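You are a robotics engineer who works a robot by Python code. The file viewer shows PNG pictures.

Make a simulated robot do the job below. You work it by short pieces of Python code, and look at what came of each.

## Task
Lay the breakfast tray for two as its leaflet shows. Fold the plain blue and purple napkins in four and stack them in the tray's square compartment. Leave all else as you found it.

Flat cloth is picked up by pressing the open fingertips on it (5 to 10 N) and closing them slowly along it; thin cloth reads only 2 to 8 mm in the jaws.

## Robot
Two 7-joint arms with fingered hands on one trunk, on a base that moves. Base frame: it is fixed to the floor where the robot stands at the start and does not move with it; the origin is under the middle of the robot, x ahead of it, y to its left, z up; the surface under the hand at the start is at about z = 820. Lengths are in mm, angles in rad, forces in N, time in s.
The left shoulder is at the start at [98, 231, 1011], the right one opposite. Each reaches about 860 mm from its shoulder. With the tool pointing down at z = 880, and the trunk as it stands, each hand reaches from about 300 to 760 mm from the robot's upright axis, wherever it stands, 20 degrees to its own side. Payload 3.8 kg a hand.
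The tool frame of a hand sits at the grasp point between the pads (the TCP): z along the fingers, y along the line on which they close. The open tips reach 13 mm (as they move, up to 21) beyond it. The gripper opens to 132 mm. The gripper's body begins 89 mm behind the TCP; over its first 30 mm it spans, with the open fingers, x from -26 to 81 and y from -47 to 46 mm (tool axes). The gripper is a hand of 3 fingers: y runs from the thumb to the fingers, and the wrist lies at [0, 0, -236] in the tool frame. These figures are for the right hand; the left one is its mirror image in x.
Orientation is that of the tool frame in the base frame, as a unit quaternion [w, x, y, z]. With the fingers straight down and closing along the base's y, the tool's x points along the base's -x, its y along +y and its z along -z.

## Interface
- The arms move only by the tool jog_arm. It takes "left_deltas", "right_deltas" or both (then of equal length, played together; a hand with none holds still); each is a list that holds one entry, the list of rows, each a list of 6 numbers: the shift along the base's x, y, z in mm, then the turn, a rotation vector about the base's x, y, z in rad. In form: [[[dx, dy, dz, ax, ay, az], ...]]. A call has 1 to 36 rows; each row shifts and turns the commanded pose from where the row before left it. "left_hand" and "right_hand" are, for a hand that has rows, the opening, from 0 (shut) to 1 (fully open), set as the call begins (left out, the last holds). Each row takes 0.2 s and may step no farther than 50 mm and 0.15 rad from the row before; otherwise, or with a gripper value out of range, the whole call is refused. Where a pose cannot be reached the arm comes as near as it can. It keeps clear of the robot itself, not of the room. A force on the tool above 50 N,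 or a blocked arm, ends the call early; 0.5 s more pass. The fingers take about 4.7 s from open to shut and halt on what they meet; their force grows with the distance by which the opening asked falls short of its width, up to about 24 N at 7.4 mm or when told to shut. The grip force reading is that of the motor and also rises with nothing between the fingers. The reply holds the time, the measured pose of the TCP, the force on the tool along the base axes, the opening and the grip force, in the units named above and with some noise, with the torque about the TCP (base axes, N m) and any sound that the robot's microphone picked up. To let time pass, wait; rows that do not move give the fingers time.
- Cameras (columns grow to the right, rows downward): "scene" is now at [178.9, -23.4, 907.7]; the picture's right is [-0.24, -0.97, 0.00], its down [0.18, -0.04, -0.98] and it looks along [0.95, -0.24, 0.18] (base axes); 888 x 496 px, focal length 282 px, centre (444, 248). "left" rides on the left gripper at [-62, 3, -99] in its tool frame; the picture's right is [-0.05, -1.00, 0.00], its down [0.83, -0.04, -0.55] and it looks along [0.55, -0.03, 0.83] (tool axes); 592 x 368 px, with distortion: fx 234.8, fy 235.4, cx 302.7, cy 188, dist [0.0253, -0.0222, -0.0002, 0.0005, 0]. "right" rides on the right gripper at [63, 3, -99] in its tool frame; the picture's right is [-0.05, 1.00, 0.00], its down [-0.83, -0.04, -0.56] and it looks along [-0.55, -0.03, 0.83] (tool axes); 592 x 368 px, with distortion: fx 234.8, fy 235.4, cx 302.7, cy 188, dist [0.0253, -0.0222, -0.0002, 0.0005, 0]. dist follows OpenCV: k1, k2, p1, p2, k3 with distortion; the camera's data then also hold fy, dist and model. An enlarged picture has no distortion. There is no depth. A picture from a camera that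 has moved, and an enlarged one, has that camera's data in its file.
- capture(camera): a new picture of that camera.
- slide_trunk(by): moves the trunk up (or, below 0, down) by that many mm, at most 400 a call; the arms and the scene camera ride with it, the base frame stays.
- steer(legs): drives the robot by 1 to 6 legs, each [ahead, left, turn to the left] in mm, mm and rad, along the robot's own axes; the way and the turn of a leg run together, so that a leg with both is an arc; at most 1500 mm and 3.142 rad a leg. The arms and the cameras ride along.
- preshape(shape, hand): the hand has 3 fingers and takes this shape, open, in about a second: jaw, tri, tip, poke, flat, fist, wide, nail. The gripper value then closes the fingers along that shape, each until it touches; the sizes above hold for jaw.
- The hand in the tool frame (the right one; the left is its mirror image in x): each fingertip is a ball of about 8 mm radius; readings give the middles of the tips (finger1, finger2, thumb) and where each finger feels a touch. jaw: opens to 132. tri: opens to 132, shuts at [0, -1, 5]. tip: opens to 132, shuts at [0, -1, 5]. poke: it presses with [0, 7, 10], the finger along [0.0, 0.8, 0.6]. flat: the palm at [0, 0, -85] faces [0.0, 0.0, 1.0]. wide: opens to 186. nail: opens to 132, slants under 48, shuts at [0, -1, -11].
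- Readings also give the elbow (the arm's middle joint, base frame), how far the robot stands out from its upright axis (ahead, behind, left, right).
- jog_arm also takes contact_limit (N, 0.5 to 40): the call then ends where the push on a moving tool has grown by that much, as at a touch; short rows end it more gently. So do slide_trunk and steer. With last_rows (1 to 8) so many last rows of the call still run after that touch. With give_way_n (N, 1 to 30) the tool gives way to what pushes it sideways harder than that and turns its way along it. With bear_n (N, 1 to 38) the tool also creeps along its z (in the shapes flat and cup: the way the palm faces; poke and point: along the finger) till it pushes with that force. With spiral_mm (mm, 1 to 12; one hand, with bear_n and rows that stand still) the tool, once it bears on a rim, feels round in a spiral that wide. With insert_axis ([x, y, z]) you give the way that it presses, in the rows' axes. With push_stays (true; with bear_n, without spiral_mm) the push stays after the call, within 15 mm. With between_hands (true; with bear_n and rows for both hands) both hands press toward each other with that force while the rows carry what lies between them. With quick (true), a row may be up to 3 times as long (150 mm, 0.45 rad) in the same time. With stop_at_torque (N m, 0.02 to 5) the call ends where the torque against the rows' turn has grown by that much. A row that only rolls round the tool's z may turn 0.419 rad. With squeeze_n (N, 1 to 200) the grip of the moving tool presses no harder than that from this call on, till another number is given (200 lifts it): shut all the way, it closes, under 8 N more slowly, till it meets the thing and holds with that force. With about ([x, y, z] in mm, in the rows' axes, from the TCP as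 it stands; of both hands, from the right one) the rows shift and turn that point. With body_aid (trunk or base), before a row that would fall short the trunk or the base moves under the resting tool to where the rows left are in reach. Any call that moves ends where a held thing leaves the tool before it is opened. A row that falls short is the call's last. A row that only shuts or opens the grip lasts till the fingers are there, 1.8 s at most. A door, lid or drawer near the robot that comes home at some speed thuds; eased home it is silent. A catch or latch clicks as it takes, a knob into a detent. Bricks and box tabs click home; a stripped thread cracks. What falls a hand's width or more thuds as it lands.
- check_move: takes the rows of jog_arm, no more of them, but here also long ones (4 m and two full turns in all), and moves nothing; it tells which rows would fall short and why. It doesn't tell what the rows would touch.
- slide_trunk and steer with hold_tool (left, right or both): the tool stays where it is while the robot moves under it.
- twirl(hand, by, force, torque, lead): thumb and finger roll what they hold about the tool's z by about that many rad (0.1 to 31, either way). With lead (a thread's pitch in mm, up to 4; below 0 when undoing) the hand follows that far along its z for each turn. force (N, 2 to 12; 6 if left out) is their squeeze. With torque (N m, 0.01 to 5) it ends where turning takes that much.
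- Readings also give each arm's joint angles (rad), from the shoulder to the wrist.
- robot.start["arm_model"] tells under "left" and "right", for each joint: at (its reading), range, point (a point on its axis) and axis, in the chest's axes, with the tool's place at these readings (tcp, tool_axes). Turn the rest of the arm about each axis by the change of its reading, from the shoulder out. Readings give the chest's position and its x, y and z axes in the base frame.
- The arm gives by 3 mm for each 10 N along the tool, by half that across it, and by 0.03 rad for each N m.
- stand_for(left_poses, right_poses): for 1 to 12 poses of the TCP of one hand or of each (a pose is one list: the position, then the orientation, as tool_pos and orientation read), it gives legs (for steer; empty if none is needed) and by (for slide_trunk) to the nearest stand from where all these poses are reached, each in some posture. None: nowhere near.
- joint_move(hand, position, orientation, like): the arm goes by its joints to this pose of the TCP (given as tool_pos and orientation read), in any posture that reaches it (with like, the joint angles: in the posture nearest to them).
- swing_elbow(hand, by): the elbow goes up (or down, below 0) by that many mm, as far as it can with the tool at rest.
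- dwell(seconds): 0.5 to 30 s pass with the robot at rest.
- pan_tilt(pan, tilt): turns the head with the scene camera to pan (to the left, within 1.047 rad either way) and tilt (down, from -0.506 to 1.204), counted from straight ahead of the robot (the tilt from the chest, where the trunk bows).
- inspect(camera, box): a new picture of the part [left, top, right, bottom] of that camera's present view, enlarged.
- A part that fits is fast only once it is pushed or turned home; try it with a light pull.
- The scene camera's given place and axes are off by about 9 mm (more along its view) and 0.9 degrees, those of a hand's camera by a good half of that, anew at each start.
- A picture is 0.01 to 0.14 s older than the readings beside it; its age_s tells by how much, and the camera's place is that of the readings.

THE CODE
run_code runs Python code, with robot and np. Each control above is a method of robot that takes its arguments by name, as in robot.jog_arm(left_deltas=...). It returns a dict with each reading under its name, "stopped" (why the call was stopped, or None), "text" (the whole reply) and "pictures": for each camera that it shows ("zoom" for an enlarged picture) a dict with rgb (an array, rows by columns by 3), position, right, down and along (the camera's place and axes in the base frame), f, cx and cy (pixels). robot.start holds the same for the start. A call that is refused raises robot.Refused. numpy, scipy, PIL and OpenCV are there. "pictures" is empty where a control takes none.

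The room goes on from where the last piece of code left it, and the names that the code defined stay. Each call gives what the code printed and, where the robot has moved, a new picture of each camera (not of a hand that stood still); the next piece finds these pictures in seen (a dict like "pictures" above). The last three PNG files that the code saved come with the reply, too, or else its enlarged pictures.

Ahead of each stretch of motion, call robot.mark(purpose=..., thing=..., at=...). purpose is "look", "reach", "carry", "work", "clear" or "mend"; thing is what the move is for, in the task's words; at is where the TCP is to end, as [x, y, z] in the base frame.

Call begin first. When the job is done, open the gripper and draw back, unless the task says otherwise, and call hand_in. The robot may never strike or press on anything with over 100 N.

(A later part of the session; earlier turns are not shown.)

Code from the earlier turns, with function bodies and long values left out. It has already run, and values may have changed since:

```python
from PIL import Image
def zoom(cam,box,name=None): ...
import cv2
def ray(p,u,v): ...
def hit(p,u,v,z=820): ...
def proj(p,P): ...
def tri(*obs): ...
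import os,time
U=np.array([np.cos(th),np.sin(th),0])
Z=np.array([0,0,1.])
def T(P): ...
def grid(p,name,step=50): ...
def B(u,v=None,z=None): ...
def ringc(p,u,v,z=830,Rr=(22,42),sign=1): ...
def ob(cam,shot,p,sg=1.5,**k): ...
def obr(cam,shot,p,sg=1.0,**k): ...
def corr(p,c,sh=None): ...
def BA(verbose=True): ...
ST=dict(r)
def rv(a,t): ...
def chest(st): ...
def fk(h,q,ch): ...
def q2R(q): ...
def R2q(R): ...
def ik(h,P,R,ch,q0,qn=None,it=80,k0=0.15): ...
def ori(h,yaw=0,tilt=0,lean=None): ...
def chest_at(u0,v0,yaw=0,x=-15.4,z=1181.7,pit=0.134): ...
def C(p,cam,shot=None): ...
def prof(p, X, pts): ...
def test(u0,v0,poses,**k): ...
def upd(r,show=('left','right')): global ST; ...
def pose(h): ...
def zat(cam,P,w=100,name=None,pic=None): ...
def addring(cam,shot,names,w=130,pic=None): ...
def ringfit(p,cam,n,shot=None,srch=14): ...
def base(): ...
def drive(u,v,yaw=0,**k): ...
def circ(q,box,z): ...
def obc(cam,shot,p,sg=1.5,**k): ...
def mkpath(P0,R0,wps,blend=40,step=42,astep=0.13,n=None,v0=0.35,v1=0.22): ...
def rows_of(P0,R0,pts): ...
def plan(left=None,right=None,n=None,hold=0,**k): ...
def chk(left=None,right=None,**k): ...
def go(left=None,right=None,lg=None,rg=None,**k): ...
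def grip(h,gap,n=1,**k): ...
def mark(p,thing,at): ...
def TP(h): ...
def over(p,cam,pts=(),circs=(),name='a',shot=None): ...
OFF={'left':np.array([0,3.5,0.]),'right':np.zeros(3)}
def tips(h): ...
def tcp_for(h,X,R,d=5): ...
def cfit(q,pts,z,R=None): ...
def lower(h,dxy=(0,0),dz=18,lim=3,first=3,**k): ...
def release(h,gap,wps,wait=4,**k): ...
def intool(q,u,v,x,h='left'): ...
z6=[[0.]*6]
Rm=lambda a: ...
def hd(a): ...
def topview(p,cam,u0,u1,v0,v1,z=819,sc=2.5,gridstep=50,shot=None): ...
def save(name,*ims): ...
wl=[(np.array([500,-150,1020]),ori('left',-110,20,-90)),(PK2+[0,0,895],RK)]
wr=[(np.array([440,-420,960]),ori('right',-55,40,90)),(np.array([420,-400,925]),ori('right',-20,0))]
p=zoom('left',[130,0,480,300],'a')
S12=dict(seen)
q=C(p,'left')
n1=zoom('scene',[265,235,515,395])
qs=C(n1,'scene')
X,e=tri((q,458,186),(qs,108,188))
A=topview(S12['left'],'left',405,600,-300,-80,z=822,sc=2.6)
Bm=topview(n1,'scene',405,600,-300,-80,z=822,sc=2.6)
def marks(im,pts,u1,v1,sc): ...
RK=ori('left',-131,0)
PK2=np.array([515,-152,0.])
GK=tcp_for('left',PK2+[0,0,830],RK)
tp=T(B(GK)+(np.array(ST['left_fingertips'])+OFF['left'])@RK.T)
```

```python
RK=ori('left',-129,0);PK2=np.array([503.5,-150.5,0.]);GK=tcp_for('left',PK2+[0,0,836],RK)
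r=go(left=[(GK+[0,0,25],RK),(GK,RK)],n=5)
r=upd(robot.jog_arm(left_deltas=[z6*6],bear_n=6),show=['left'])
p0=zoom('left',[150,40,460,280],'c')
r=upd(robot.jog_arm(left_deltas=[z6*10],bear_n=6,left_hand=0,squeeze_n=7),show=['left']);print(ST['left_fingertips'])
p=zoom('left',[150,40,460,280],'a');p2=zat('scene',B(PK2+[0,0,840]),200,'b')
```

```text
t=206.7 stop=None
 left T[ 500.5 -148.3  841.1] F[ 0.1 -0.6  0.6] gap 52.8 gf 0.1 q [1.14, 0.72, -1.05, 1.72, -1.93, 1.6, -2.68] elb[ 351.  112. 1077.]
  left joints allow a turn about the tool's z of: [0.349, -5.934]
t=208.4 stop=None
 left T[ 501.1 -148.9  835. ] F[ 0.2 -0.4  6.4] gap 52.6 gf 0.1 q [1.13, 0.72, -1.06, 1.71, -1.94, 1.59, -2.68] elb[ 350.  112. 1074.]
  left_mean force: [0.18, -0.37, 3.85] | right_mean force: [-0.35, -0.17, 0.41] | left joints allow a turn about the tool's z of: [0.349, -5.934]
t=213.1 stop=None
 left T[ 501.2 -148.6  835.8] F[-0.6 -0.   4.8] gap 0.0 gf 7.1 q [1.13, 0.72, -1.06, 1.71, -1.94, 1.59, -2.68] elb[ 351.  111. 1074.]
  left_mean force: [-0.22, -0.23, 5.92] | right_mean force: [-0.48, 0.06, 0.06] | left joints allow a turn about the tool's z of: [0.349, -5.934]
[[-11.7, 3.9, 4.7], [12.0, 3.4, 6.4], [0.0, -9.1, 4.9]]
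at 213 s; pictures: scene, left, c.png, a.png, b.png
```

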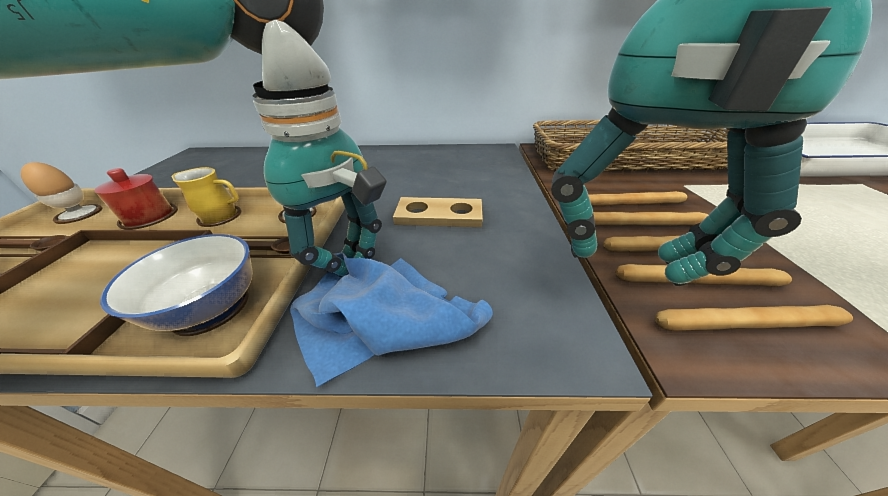

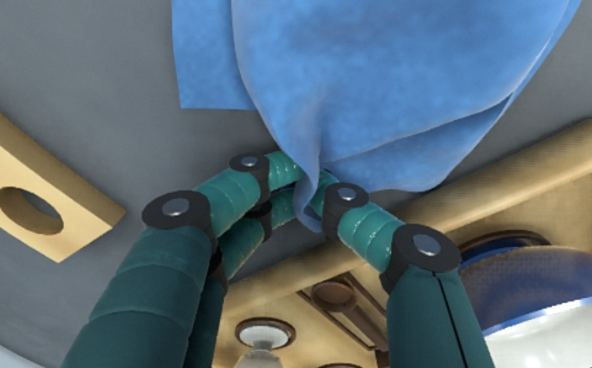

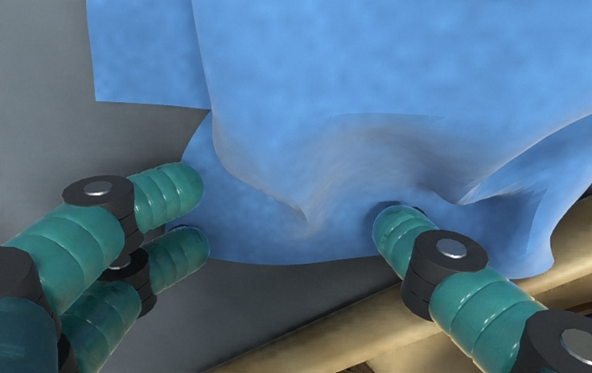

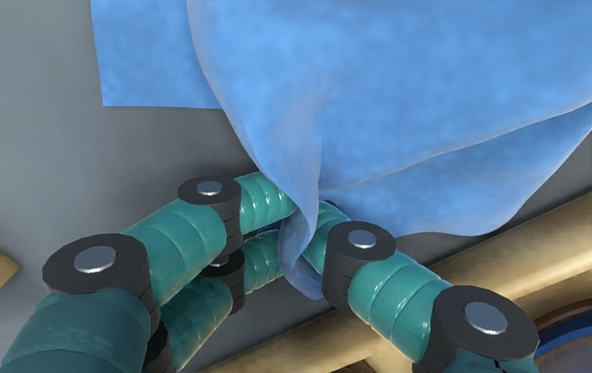

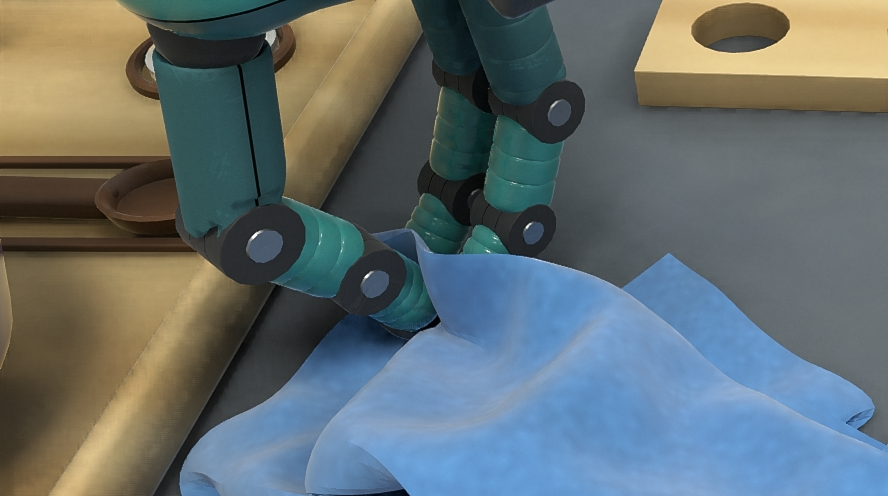

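```python
c=TP('left');RK2=ori('left',-100,0);mark('work','blue napkin',[548,-152,880])
r=go(left=[(c+[5,0,25],RK),(np.array([548,-152,880]),RK2)],n=8,hold=1);print(ST['left_fingertips'])
n1=zoom('scene',[265,225,515,405],'a');pr=zoom('right',[0,50,250,290],'c');save('b',topview(n1,'scene',335,600,-340,-80,sc=2.4))
```

```text
t=215.2 stop=None
 left T[ 547.2 -151.6  878.2] F[ 0.1 -0.6  0. ] gap 0.0 gf 7.1 q [1.23, 0.66, -0.99, 1.53, -1.89, 1.67, -2.3] elb[ 369.   88. 1095.]
  left joints allow a turn about the tool's z of: [0.698, -5.411]
[[-11.7, 3.9, 4.7], [12.0, 3.4, 6.4], [0.1, -8.1, 4.6]]
at 215 s; pictures: scene, left, a.png, c.png, b.png
```

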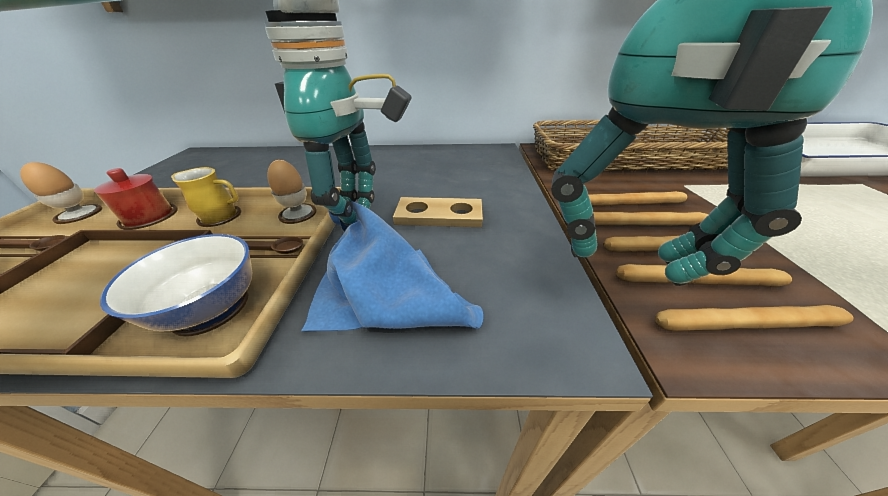

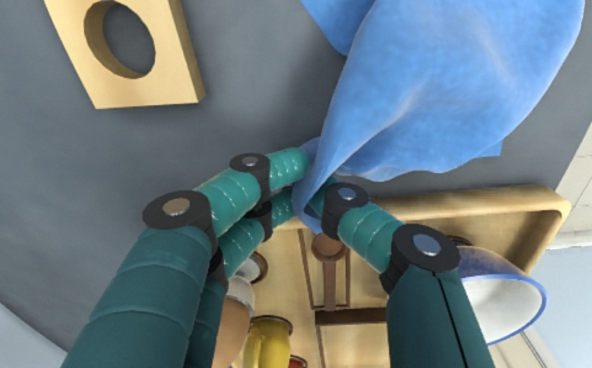

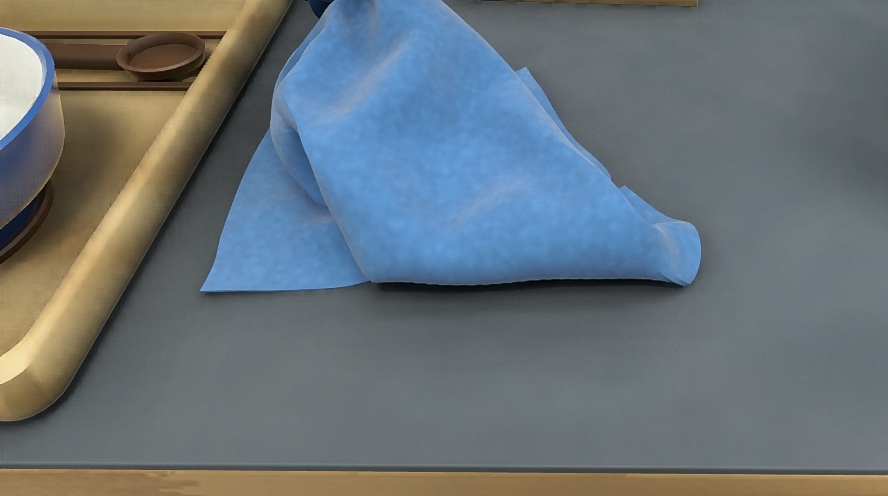

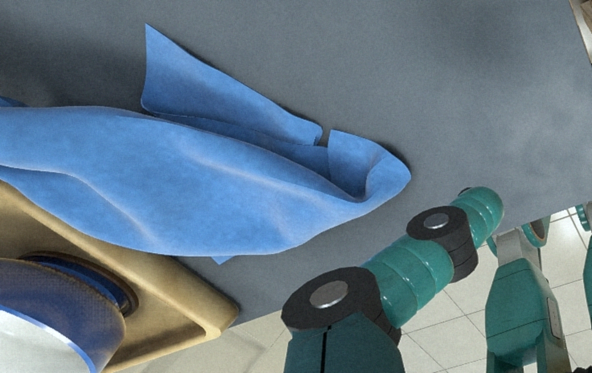

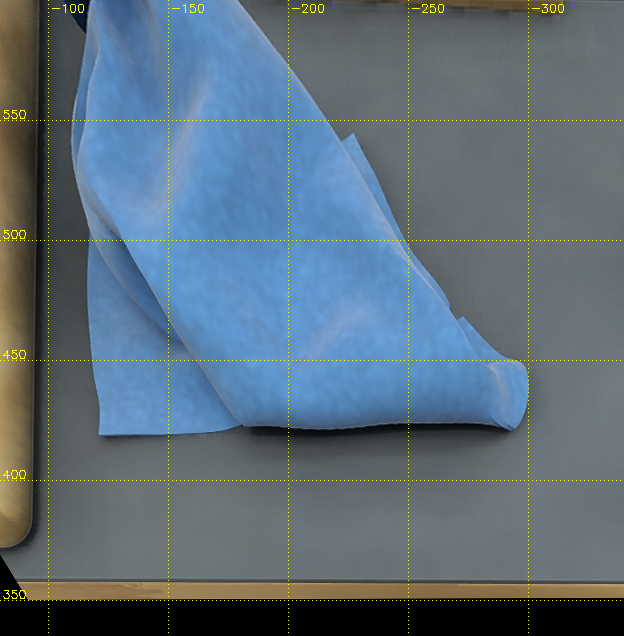

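```python
w=[(np.array([520,-185,960]),ori('left',-85,0)),(np.array([500,-200,1080]),ori('left',-30,10,-90)),(np.array([490,-200,1165]),ori('left',70,22,-100))]
t=chk(left=w,step=30)
q,e,er,pts=ik('left',B(w[-1][0]),w[-1][1],chest(ST),[1.58,0.91,-0.82,1.82,-1.28,1.61,1.0]);print(e,q.round(2).tolist(),T(pts[3]),T(pts[5]))
print(T(w[-1][1][:,0])*100,T(w[-1][1][:,2])*100)
```

```text
27 rows: every row is in reach
left fingertips at the last pose, as now bent (base frame): [[431.0, -301.0, 1155.0], [418.0, -319.0, 1163.0], [435.0, -316.0, 1161.0]]
7.090867478455102e-07 [1.64, 0.89, -0.81, 1.63, -1.2, 1.71, 0.86] [ 369.4  115.1 1246.4] [ 505.4 -112.9 1384.3]
[-33.  -86.9  36.9] [ -6.5 -36.9 -92.7]
at 215 s; pictures: scene
```

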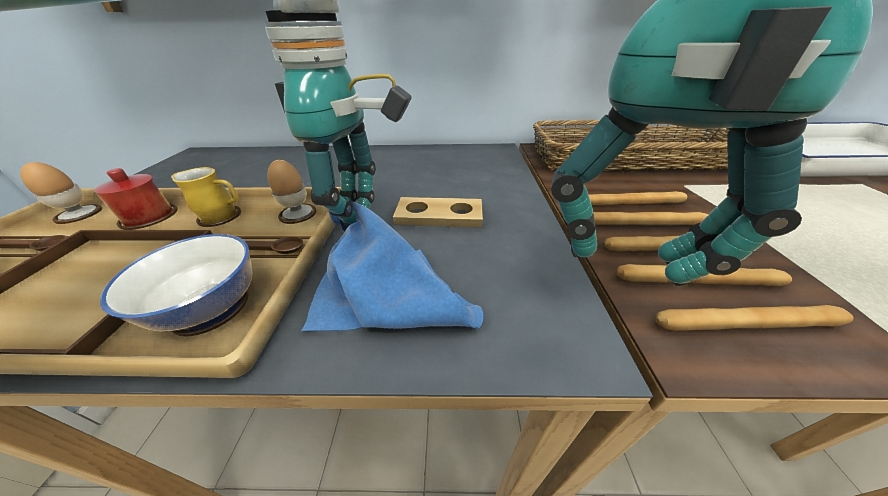

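```python
mark('work','blue napkin',w[-1][0]);r=go(left=w,step=30,hold=4);print(ST['left_fingertips'])
p2=zoom('scene',[200,0,620,300],'b');p5=zoom('left',[150,0,470,260],'c')
```

```text
t=221.5 stop=None
 left T[ 490.4 -199.7 1164.9] F[-0.3 -0.8 -0.3] gap 0.0 gf 6.8 q [1.71, 0.95, -0.94, 1.63, -1.13, 1.62, 0.83] elb[ 361.  123. 1269.]
  left_mean force: [-0.16, -0.73, -0.21] | right_mean force: [-0.6, 0.03, 0.18] | left joints allow a turn about the tool's z of: [3.84, -2.269]
[[-11.7, 3.9, 4.7], [12.0, 3.4, 6.4], [0.1, -8.1, 4.6]]
at 222 s; pictures: scene, left, b.png, c.png
```

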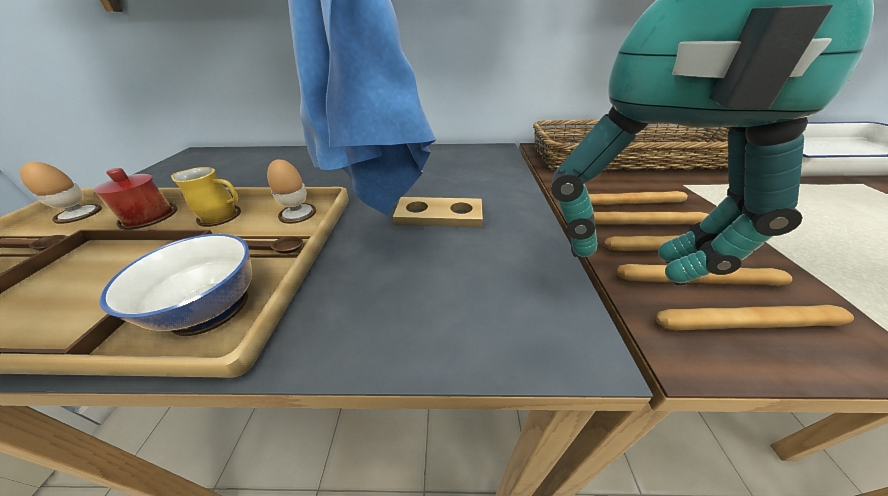

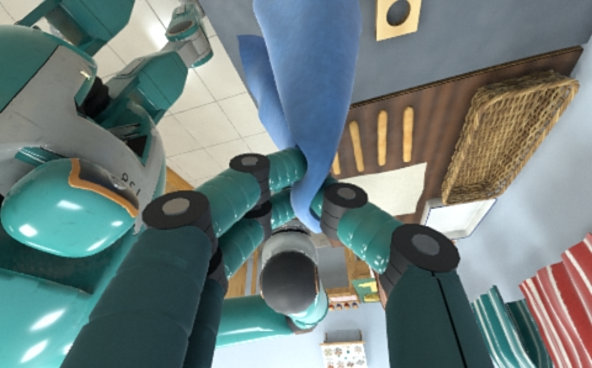

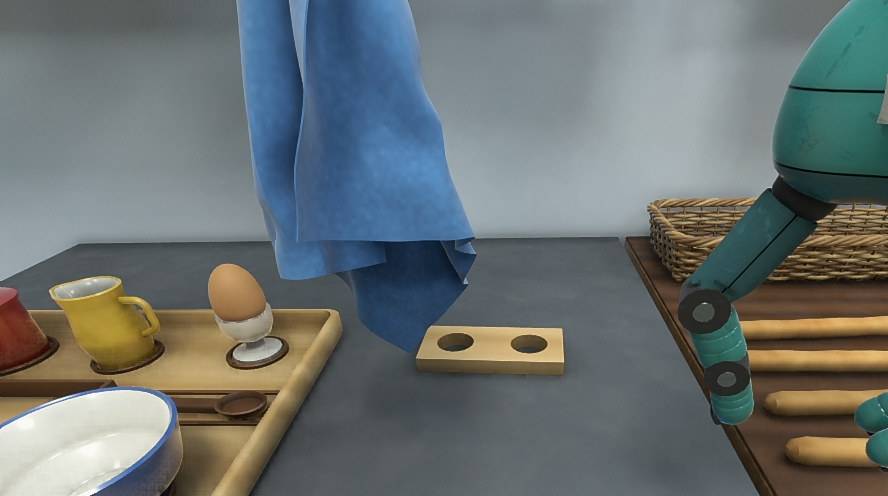

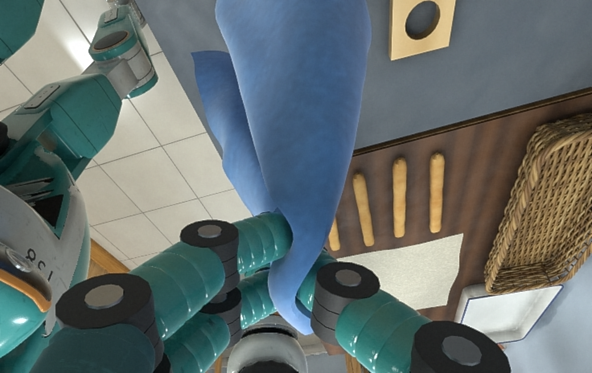

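```python
qs=C(p2,'scene');ql=C(p5,'left');G=T(tips('left').mean(0));print('grasp',G,T(ql['position']))
X,e=tri((qs,297,240),(ql,192,52));print('corner',T(X),e,np.linalg.norm(T(X)-G));KC=T(X)
im=p5['rgb'].copy()
for (uv,col) in[((297,240),(255,0,0)),((385,241),(0,255,0)),((476,237),(255,255,0)),((302,100),(255,0,255)),((385,263),(0,255,255))]:
    o,d=ray(qs,*uv)
    for u in range(380,640,10):
        t=(u-o@U)/(d@U);a=proj(ql,o+t*d);cv2.circle(im,(int(a[0]),int(a[1])),3 if u%50==0 else 1,col,-1)
    print(uv,[(T(o+(u-o@U)/(d@U)*d).round().tolist(),round(np.linalg.norm(T(o+(u-o@U)/(d@U)*d)-G))) for u in(400,450,500,550)])
Image.fromarray(cv2.resize(im,None,fx=1.6,fy=1.6)).save('a.png');p6=zoom('scene',[295,60,455,225],'b')
```

```text
grasp [ 486.9 -200.7 1159.9] [ 512.2 -109.3 1227. ]
corner [ 436.5 -186.8  991.9] [2.0, 2.0] 175.96807977865814
(297, 240) [([400.0, -201.0, 1003.0], 179), ([450.0, -179.0, 987.0], 178), ([500.0, -156.0, 970.0], 195), ([550.0, -134.0, 954.0], 225)]
(385, 241) [([400.0, -228.0, 1003.0], 182), ([450.0, -215.0, 986.0], 178), ([500.0, -202.0, 969.0], 191), ([550.0, -189.0, 953.0], 217)]
(476, 237) [([400.0, -256.0, 1003.0], 188), ([450.0, -253.0, 987.0], 184), ([500.0, -250.0, 971.0], 196), ([550.0, -246.0, 954.0], 220)]
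(302, 100) [([400.0, -213.0, 1039.0], 149), ([450.0, -194.0, 1035.0], 130), ([500.0, -176.0, 1031.0], 132), ([550.0, -158.0, 1027.0], 153)]
(385, 263) [([400.0, -227.0, 996.0], 188), ([450.0, -214.0, 977.0], 187), ([500.0, -200.0, 958.0], 203), ([550.0, -186.0, 939.0], 231)]
at 223 s; pictures: a.png, b.png
```

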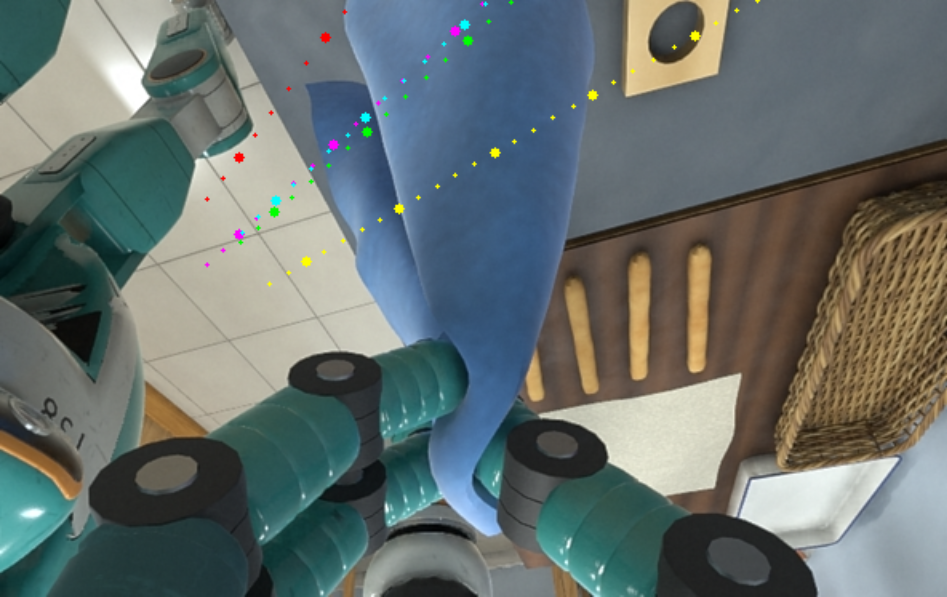

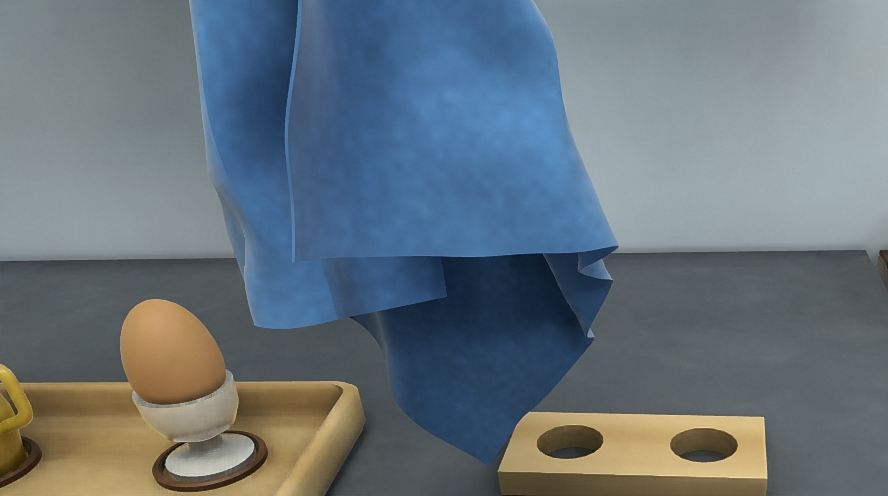

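```python
RLs=ori('left',175,20,5);RH=ori('right',-135,85,45)
wl=[(np.array([505,-195,1170]),ori('left',122,21,-48)),(np.array([525,-190,1175]),RLs)]
wr=[(np.array([430,-370,980]),ori('right',-80,40,60)),(np.array([452,-315,1015]),RH)]
ch=chest(ST)
for h,P,R in[('left',*wl[-1]),('right',*wr[-1]),('right',np.array([535,-232,1015]),RH)]:
    q,e,er,pts=ik(h,B(P),R,ch,ST[h+'_joint angles']);print(round(e),round(er,2),q.round(2).tolist(),T(pts[3]),T(pts[5]))
t=chk(left=wl,right=wr);t=chk(left=wl,right=wr+[(np.array([535,-232,1015]),RH)])
```

```text
0 0.0 [2.02, 0.9, -1.26, 1.75, -1.45, 1.65, 2.79] [ 352.2   82.4 1344. ] [ 444.5 -197.1 1397.2]
0 0.0 [0.15, 0.61, -0.42, 2.45, -2.67, 0.61, 1.73] [ 101.6 -680.5  909.1] [ 285.5 -481.5 1035.7]
0 0.0 [0.45, 0.38, -0.53, 2.14, -2.78, 0.66, 1.76] [ 195.6 -599.7  897.8] [ 368.5 -398.5 1035.7]
21 rows: every row is in reach
left fingertips at the last pose, as now bent (base frame): [[455.0, -310.0, 1166.0], [476.0, -317.0, 1173.0], [469.0, -302.0, 1171.0]]
right fingertips at the last pose, as now bent (base frame): [[352.0, -386.0, 1002.0], [354.0, -384.0, 1026.0], [384.0, -438.0, 1014.0]]
24 rows: every row is in reach
left fingertips at the last pose, as now bent (base frame): [[454.0, -310.0, 1166.0], [476.0, -317.0, 1173.0], [469.0, -302.0, 1171.0]]
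right fingertips at the last pose, as now bent (base frame): [[452.0, -324.0, 1003.0], [454.0, -323.0, 1027.0], [484.0, -376.0, 1015.0]]
at 223 s; pictures: scene
```

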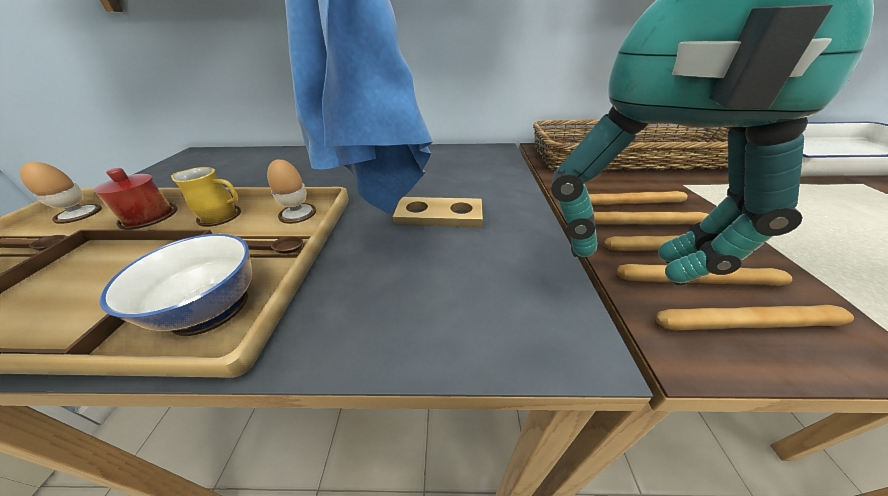

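```python
wl=[(np.array([520,-195,1170]),ori('left',122,21,-48)),(np.array([555,-190,1175]),RLs)]
wr=[(np.array([445,-370,980]),ori('right',-80,40,60)),(np.array([480,-318,1015]),RH)]
t=chk(left=wl,right=wr)
if 'every row' in t:
    mark('reach','blue napkin',[560,-235,1015]);r=go(left=wl,right=wr,rg=60,hold=10);print(ST['left_fingertips'])
    p2=zoom('scene',[300,0,560,220],'b');p3=zoom('right',[170,60,430,320],'c')
```

```text
21 rows: every row is in reach
left fingertips at the last pose, as now bent (base frame): [[484.0, -317.0, 1166.0], [506.0, -325.0, 1173.0], [499.0, -309.0, 1171.0]]
right fingertips at the last pose, as now bent (base frame): [[379.0, -395.0, 1002.0], [381.0, -394.0, 1026.0], [410.0, -447.0, 1014.0]]
t=229.3 stop=None
 left T[ 555.3 -190.7 1174.9] F[-1.7 -1.2  0.2] gap 0.0 gf 6.7 q [2.01, 0.87, -1.26, 1.64, -1.49, 1.64, 2.7] elb[ 359.   73. 1338.]
 right T[ 480.3 -318.1 1014.8] F[-0.4 -1.4 -0.3] gap 59.4 gf 0.1 q [0.21, 0.6, -0.39, 2.37, -2.6, 0.61, 1.69] elb[ 121. -675.  909.]
  left_mean force: [-1.98, -0.79, 0.24] | right_mean force: [-0.67, -1.03, 0.09] | left joints allow a turn about the tool's z of: [5.585, -0.349] | right joints allow a turn about the tool's z of: [1.92, -5.061]
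[[-11.7, 3.9, 4.7], [12.0, 3.4, 6.4], [0.1, -8.1, 4.6]]
at 229 s; pictures: scene, right, left, b.png, c.png
```

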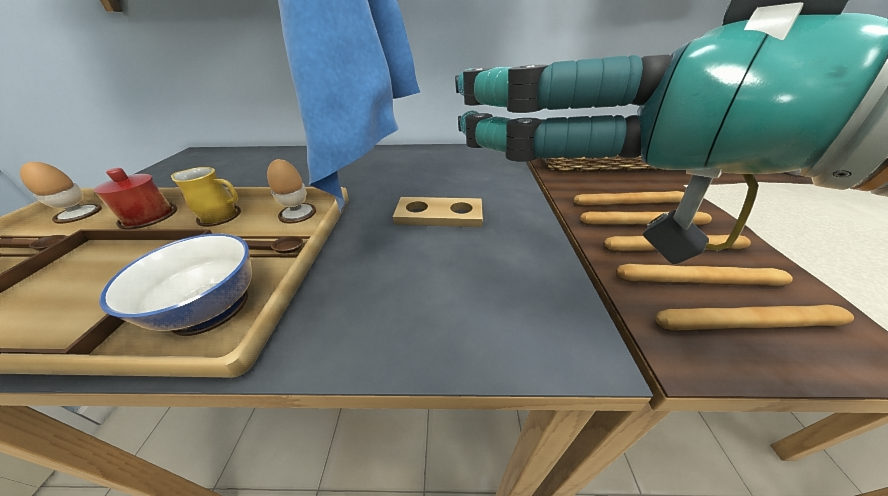

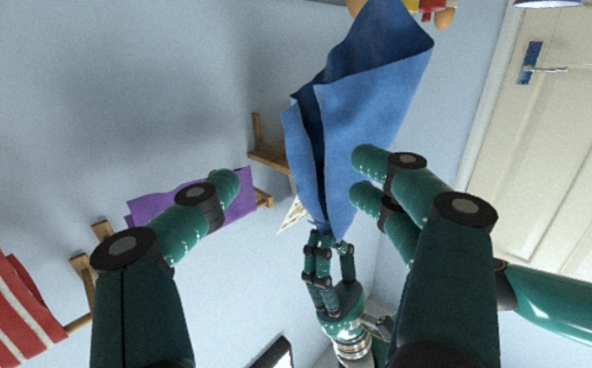

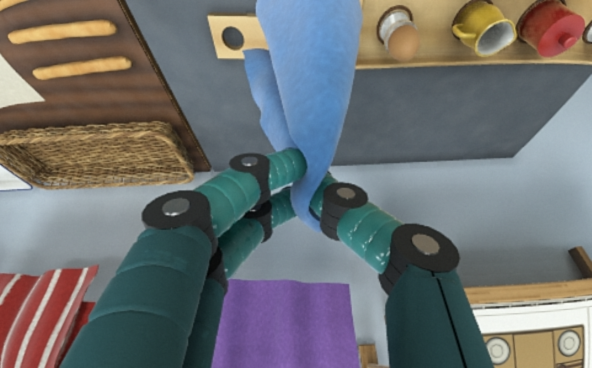

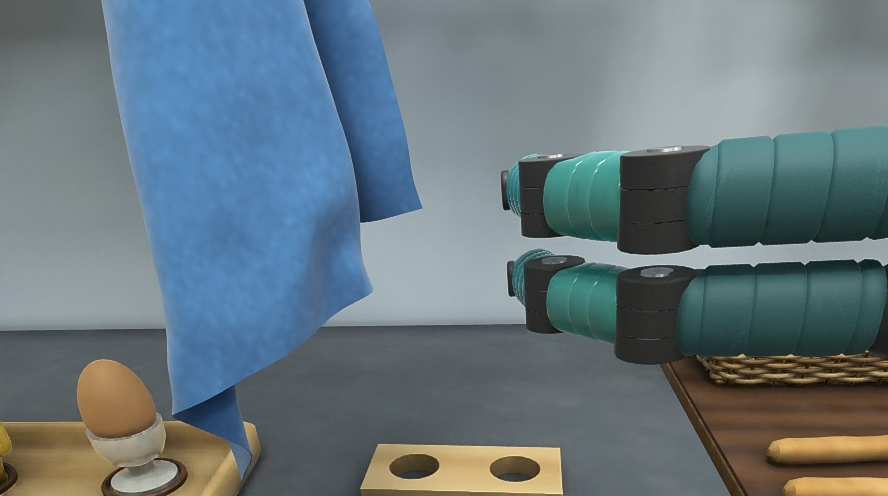

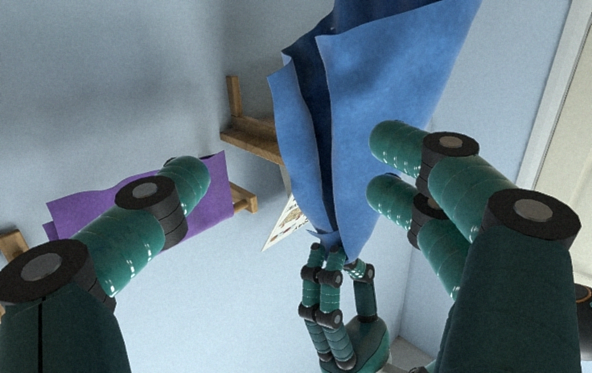

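```python
qs=C(p2,'scene');qr=C(p3,'right');G=T(tips('left').mean(0));print('grasp',G)
for n,a,b in[('K1',(422,209),(267,77)),('K3',(372,290),(315,37))]:
    X,e=tri((qs,*a),(qr,*b));print(n,T(X),e,np.linalg.norm(T(X)-G))
time.sleep(1.5)
p2=zoom('scene',[300,0,560,220],'b');p3=zoom('right',[240,0,460,250],'c');p5=zoom('left',[200,0,400,170],'a')
```

```text
grasp [ 556.9 -193.8 1169.9]
K1 [ 581.3 -240.2 1000.2] [5.4, 5.4] 177.53495995950317
K3 [ 556.3 -218.2  974.8] [7.8, 7.8] 196.567520854454
at 229 s; pictures: b.png, c.png, a.png
```

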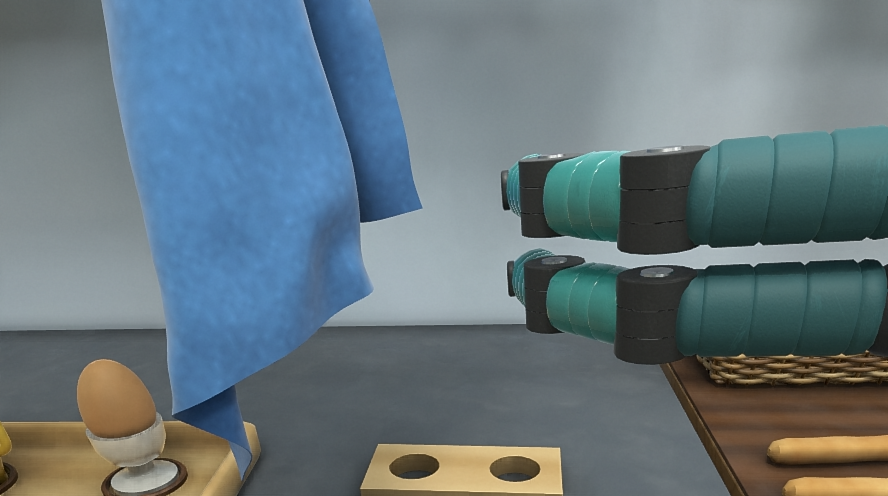

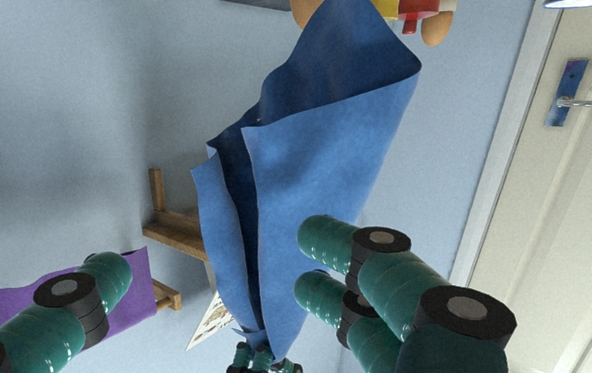

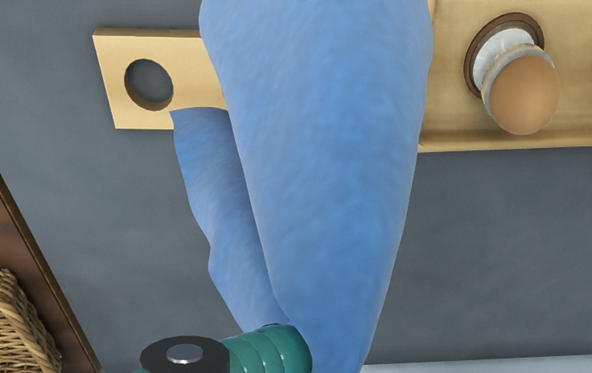

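```python
qs=C(p2,'scene');qr=C(p3,'right');ql=C(p5,'left')
for n,a,b in[('K1',(422,209),(191,169)),('K3',(372,290),(242,128)),('fold',(172,413),(421,70))]:
    X,e=tri((qs,*a),(qr,*b));print(n,T(X),e,np.linalg.norm(T(X)-G))
X,e=tri((qs,422,209),(ql,169,111));print('K1 scene+left',T(X),e);X,e=tri((qr,191,169),(ql,169,111));print('K1 right+left',T(X),e)
# fingertips as seen: right camera and scene
print(T(tips('right')));
for t in tips('right'): print(proj(qs,t),proj(qr,t))
for a,b in[((531,275),(320,240)),((527,182),(316,292))]:
    X,e=tri((qs,*a),(qr,*b));print('tip',T(X),e)
# points on the lower edge of the near flap
def on_edge(qa,pa,qb,poly):
    best=None
    for (u0,v0),(u1,v1) in zip(poly[:-1],poly[1:]):
        for t in np.linspace(0,1,30):
            X,e=tri((qa,*pa),(qb,u0+(u1-u0)*t,v0+(v1-v0)*t))
            if best is None or e[0]<best[1]: best=(T(X),e[0])
    return best
```

```text
K1 [ 581.8 -240.   999.9] [5.2, 5.2] 177.8211677055393
K3 [ 555.6 -218.1  974.7] [7.5, 7.5] 196.6201350440998
fold [ 485.4 -145.3  949.4] [6.8, 6.8] 236.79034174482877
K1 scene+left [ 564.4 -242.6  999.5] [3.9, 3.9]
K1 right+left [ 568.  -249.9  999.5] [4.0, 4.0]
[[ 462.6 -286.2 1004.7]
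 [ 463.8 -285.1 1028.9]
 [ 516.5 -342.1 1017.3]]
[552.2 247.3] [317.2 234. ]
[552.7 151.6] [310.5 291.2]
[700.6 169. ] [101.9 275. ]
tip [ 460.7 -282.7 1002.4] [5.5, 5.5]
tip [ 462.  -280.8 1025.7] [4.6, 4.6]
at 229 s; pictures: none, as the robot has not moved
```

```python
dR=np.array([0,4.5,-7.]);qr2=dict(qr);qr2['position']=qr['position']+B(dR)
pts={}
for n,a,b in[('K1',(422,209),(191,169)),('K3',(372,290),(242,128)),('fold',(172,413),(421,70))]:
    X,e=tri((qs,*a),(qr2,*b));pts[n]=T(X);print(n,T(X),e)
Gt=TP('left');Gn=np.array([540,-185,1215.]);rot2=lambda X,a:Gn+T(rv(Z,np.radians(a))@B(X-Gt))
K3=rot2(pts['K3'],-32);print('pred',K3,rot2(pts['K1'],-32),rot2(pts['fold'],-32))
RLs=ori('left',143,20,-27);RH=ori('right',-102,97,78)
aim=K3+24*hd(102)+[0,0,10];GR=tcp_for('right',aim-dR,RH);pre=GR-75*T(RH[:,2])
t=chk(left=[(Gn,RLs)],right=[(pre,RH),(GR,RH)],n=12)
q,e,er,p_=ik('right',B(pre),RH,chest(ST),ST['right_joint angles']);print(pre,round(e),q.round(2).tolist(),T(p_[3]),T(p_[5]))
if 'every row' in t:
    mark('reach','blue napkin',GR);r=go(left=[(Gn,RLs)],right=[(pre,RH)],rg=50,n=10,hold=10)
    p2=zoom('scene',[300,0,560,180],'b');p3=zoom('right',[190,0,420,260]);over(p3,'right',tips('right'),[],'c')
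```

```text
K1 [ 582.2 -237.9  996.3] [1.1, 1.1]
K3 [ 555.8 -216.3  971. ] [3.6, 3.6]
fold [ 486.3 -143.4  945.3] [3.4, 3.4]
pred [ 526.9 -207.  1011.1] [ 537.8 -239.2 1036.4] [ 506.6 -108.3  985.4]
12 rows: every row is in reach
left fingertips at the last pose, as now bent (base frame): [[472.0, -302.0, 1206.0], [487.0, -320.0, 1213.0], [488.0, -303.0, 1210.0]]
right fingertips at the last pose, as now bent (base frame): [[424.0, -291.0, 1013.0], [423.0, -294.0, 1036.0], [493.0, -327.0, 1024.0]]
[ 501.7 -269.5 1014.5] 0 [1.13, 1.05, -1.45, 1.83, -2.38, -0.6, 2.01] [ 305.1 -724.2 1116.1] [ 452.8 -499.   985.9]
t=233.4 stop=None
 left T[ 540.6 -184.8 1215.4] F[-1.8 -1.2  0.6] gap 0.0 gf 7.4 q [1.98, 0.96, -1.13, 1.64, -1.37, 1.62, 2.11] elb[ 346.  105. 1336.]
 right T[ 501.4 -269.3 1014.8] F[-0.4 -0.5 -0.1] gap 50.2 gf 0.0 q [1.17, 1.05, -1.5, 1.83, -2.34, -0.62, 1.99] elb[ 309. -722. 1123.]
  left_mean force: [-2.17, -0.78, 0.34] | right_mean force: [-0.62, -0.66, -0.03] | left joints allow a turn about the tool's z of: [5.061, -0.873] | right joints allow a turn about the tool's z of: [1.222, -5.411]
at 233 s; pictures: scene, right, left, b.png, c.png
```

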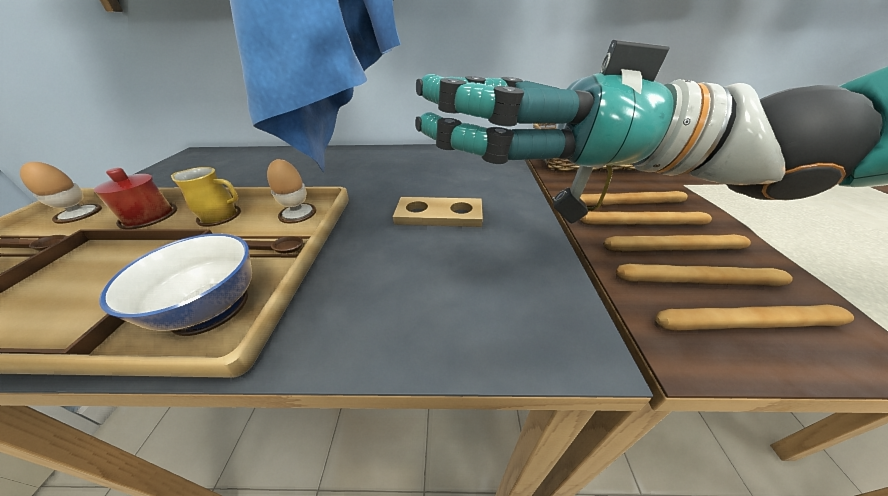

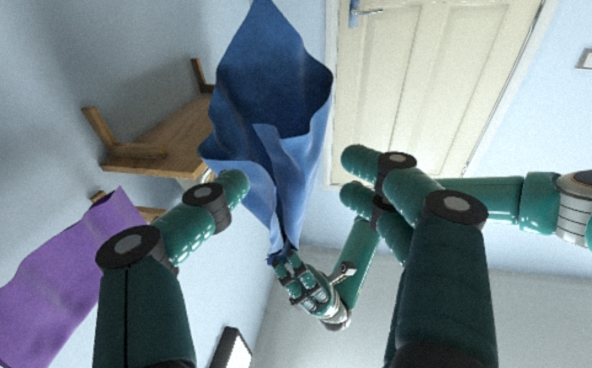

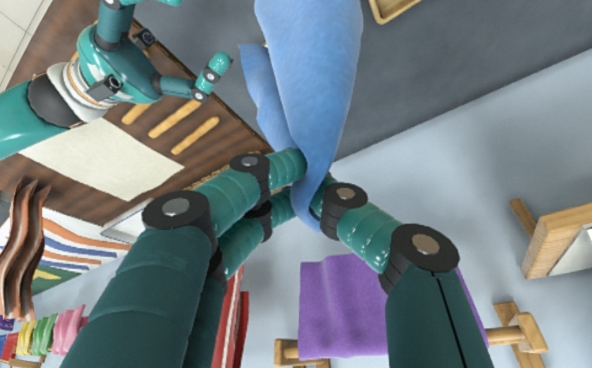

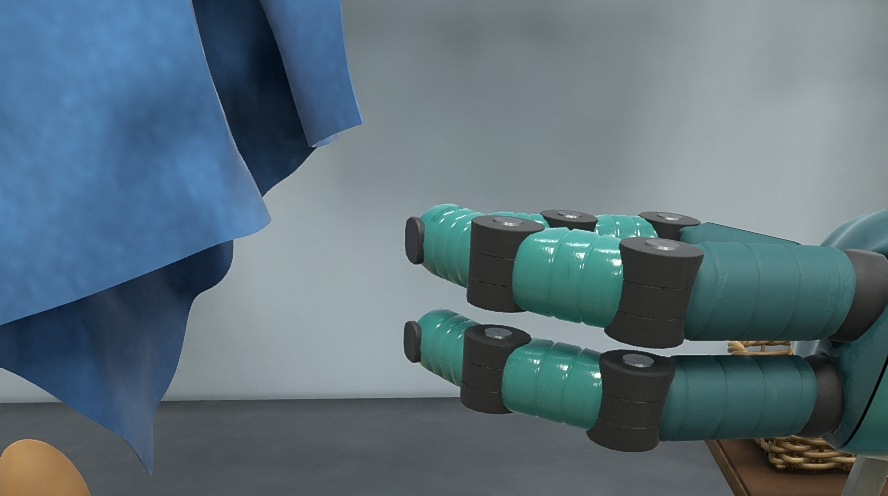

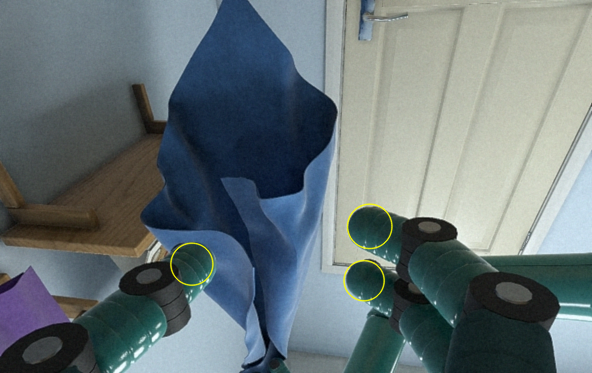

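```python
qs=C(p2,'scene');qr=C(p3,'right')
for t,a in zip(tips('right')[:2],[(442,336),(444,231)]):
    o,d=ray(qs,*a);X=o+d*((t-o)@d);print('tip delta',T(X-t))
dR=np.array([0,3,-6.]);qr2=dict(qr);qr2['position']=qr['position']+B(dR)
for n,a,b in[('K1',(362,123),(255,268)),('K3',(270,221),(221,178)),('tip',(153,474),(232,-8))]:
    X,e=tri((qs,*a),(qr2,*b));print(n,T(X),e)
poly=[(270,221),(262,231),(235,238),(190,258),(100,290),(0,325)]
for b in[(221,178),(240,178),(255,181),(262,197),(282,197),(302,190),(306,165),(325,145)]:
    print(b,on_edge(qr2,b,qs,poly))
print('vertical edge')
poly=[(270,221),(260,190),(240,150),(215,85),(192,0)]
for b in[(228,200),(240,225),(250,255),(256,290)]: print(b,on_edge(qr2,b,qs,poly))
print('K1 lower edge')
for b in[(245,245),(225,233),(190,230),(141,220)]: print(b,T(hit(qr2,*b,1036)))
print('tips',T(tips('right'))+dR)
p3z=zoom('right',[225,95,335,215],'a')
```

```text
tip delta [ -3.1   0.2 -12. ]
tip delta [ -1.8   1.8 -11.8]
K1 [ 526.4 -230.9 1040.3] [2.7, 2.7]
K3 [ 553.5 -192.5 1012.8] [1.8, 1.8]
tip [ 552.5 -130.4  931.4] [7.3, 7.3]
(221, 178) (array([ 553.5, -192.5, 1012.8]), 1.8)
(240, 178) (array([ 542.5, -194.4, 1012.9]), 0.3)
(255, 181) (array([ 533.7, -196.2, 1013.6]), 0.0)
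(262, 197) (array([ 528.3, -199.7, 1017.2]), 3.3)
(282, 197) (array([ 517.6, -201.4, 1017.3]), 1.7)
(302, 190) (array([ 507.8, -200.4, 1015.1]), 0.0)
(306, 165) (array([ 508.6, -182.5, 1009.8]), 0.1)
(325, 145) (array([ 500.6, -165. , 1005.3]), 0.0)
vertical edge
(228, 200) (array([ 556.5, -184.2, 1033.1]), 0.1)
(240, 225) (array([ 552.9, -181. , 1053. ]), 0.1)
(250, 255) (array([ 546.2, -184.3, 1069.5]), 4.1)
(256, 290) (array([ 535.9, -196.1, 1075.3]), 14.7)
K1 lower edge
(245, 245) [ 534.1 -222.9 1036. ]
(225, 233) [ 548.2 -214.  1036. ]
(190, 230) [ 568.7 -213.9 1036. ]
(141, 220) [ 602. -208. 1036.]
tips [[ 474.2 -249.5 1001.3]
 [ 473.9 -252.8 1025. ]
 [ 538.9 -265.9 1013.2]]
at 233 s; pictures: a.png
```

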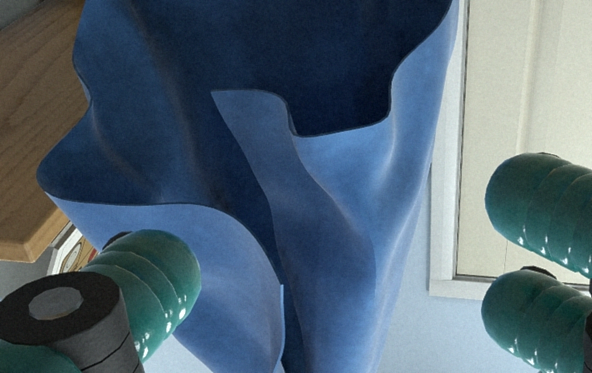

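```python
dR=np.array([-1,1.5,-11.]);qr2=dict(qr);qr2['position']=qr['position']+B(dR)
poly=[(270,221),(262,231),(235,238),(190,258),(100,290),(0,325)]
E=[on_edge(qr2,b,qs,poly) for b in[(221,178),(255,181),(282,197),(302,190),(306,165),(325,145)]];print(E)
X,e=tri((qs,362,123),(qr2,255,268));print('K1',T(X),e)
apex=(E[2][0]+E[3][0])/2;A=58
RH=ori('right',A-180,95,A);aim=apex+27*hd(A)+[0,0,15]+3*hd(A+90);GR=tcp_for('right',aim-dR,RH);pre=GR-50*T(RH[:,2]);print(apex,aim,GR,pre)
t=chk(right=[(pre,RH),(GR,RH)])
if 'every row' in t:
    r=go(right=[(pre,RH)],rg=70,n=6,hold=1)
    p2=zoom('scene',[300,0,560,180],'b');p3=zoom('right',[190,30,420,290]);over(p3,'right',tips('right'),[],'c')
```

```text
[(array([ 554.7, -191.2, 1011.1]), 0.1), (array([ 534.4, -192.9, 1011. ]), 0.0), (array([ 518. , -200.2, 1015.8]), 0.0), (array([ 508.1, -195.1, 1013.8]), 0.0), (array([ 508.8, -176.5, 1008. ]), 0.1), (array([ 500.5, -158.2, 1003.5]), 0.1)]
K1 [ 526.9 -229.9 1039.4] [1.4, 1.4]
[ 513.  -197.6 1014.8] [ 524.8 -173.1 1029.8] [ 518.3 -181.4 1036.7] [ 491.9 -223.6 1032.3]
7 rows: every row is in reach
right fingertips at the last pose, as now bent (base frame): [[442.0, -272.0, 1025.0], [440.0, -273.0, 1049.0], [487.0, -321.0, 1037.0]]
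t=235.1 stop=None
 right T[ 491.9 -223.7 1032.4] F[-0.2 -0.7 -0.3] gap 68.6 gf 0.1 q [0.42, 0.51, -0.57, 2.12, -2.25, 0.34, 1.34] elb[ 187. -639.  910.]
  right joints allow a turn about the tool's z of: [2.269, -5.061]
at 235 s; pictures: scene, right, b.png, c.png
```

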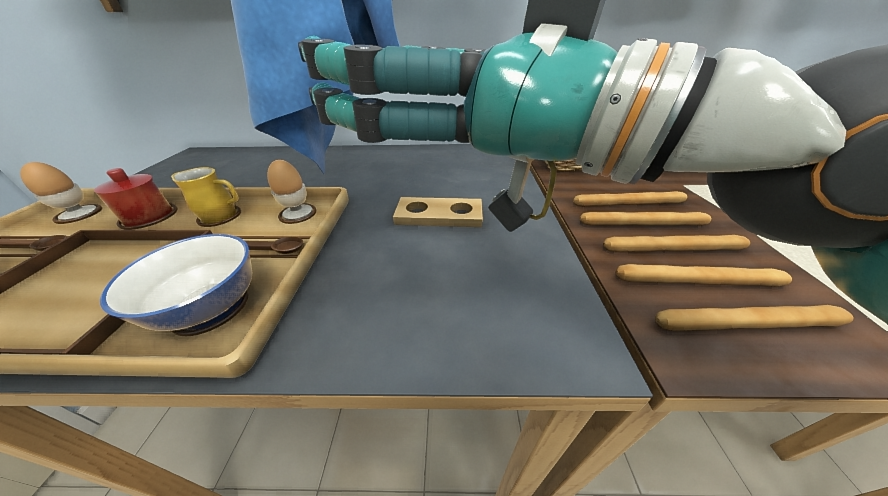

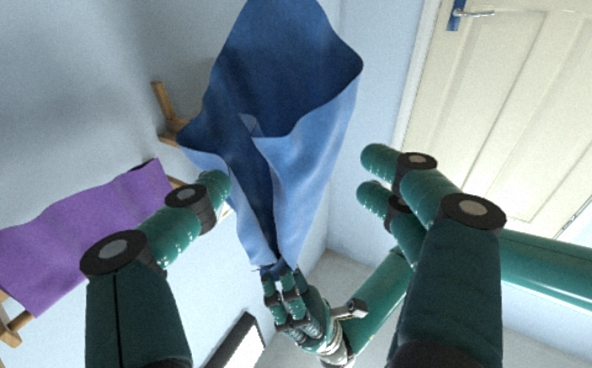

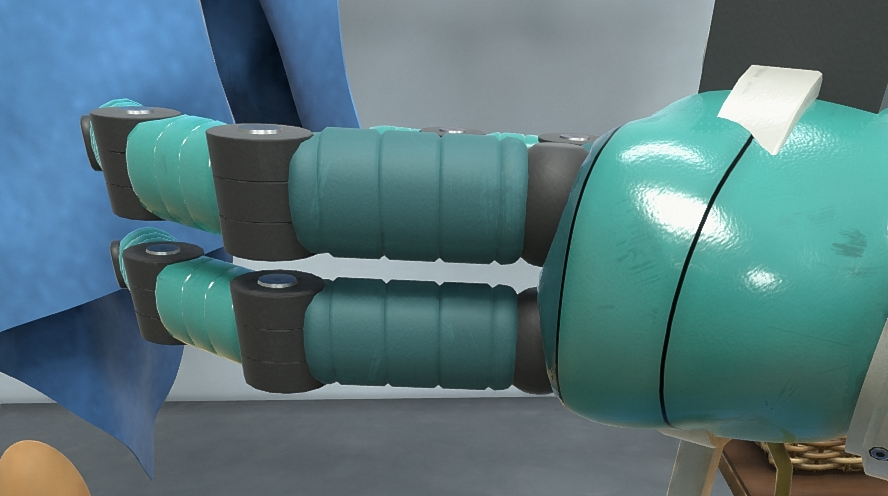

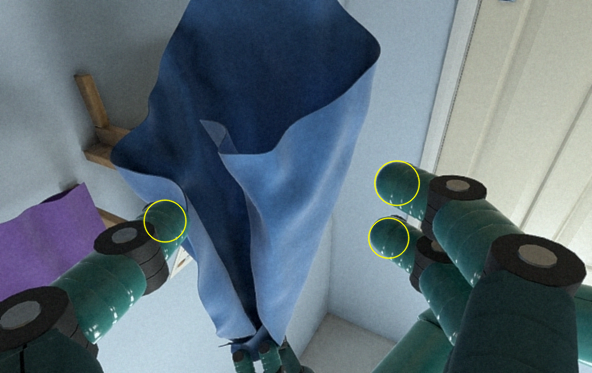

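```python
ps={c:robot.capture(camera=c)['pictures'][c] for c in ['scene','left','right']}
from PIL import Image
for c in ps:
    Image.fromarray(ps[c]['rgb']).save(f'{c}_now.png')
```

```text
at 235 s; pictures: scene_now.png, left_now.png, right_now.png
```

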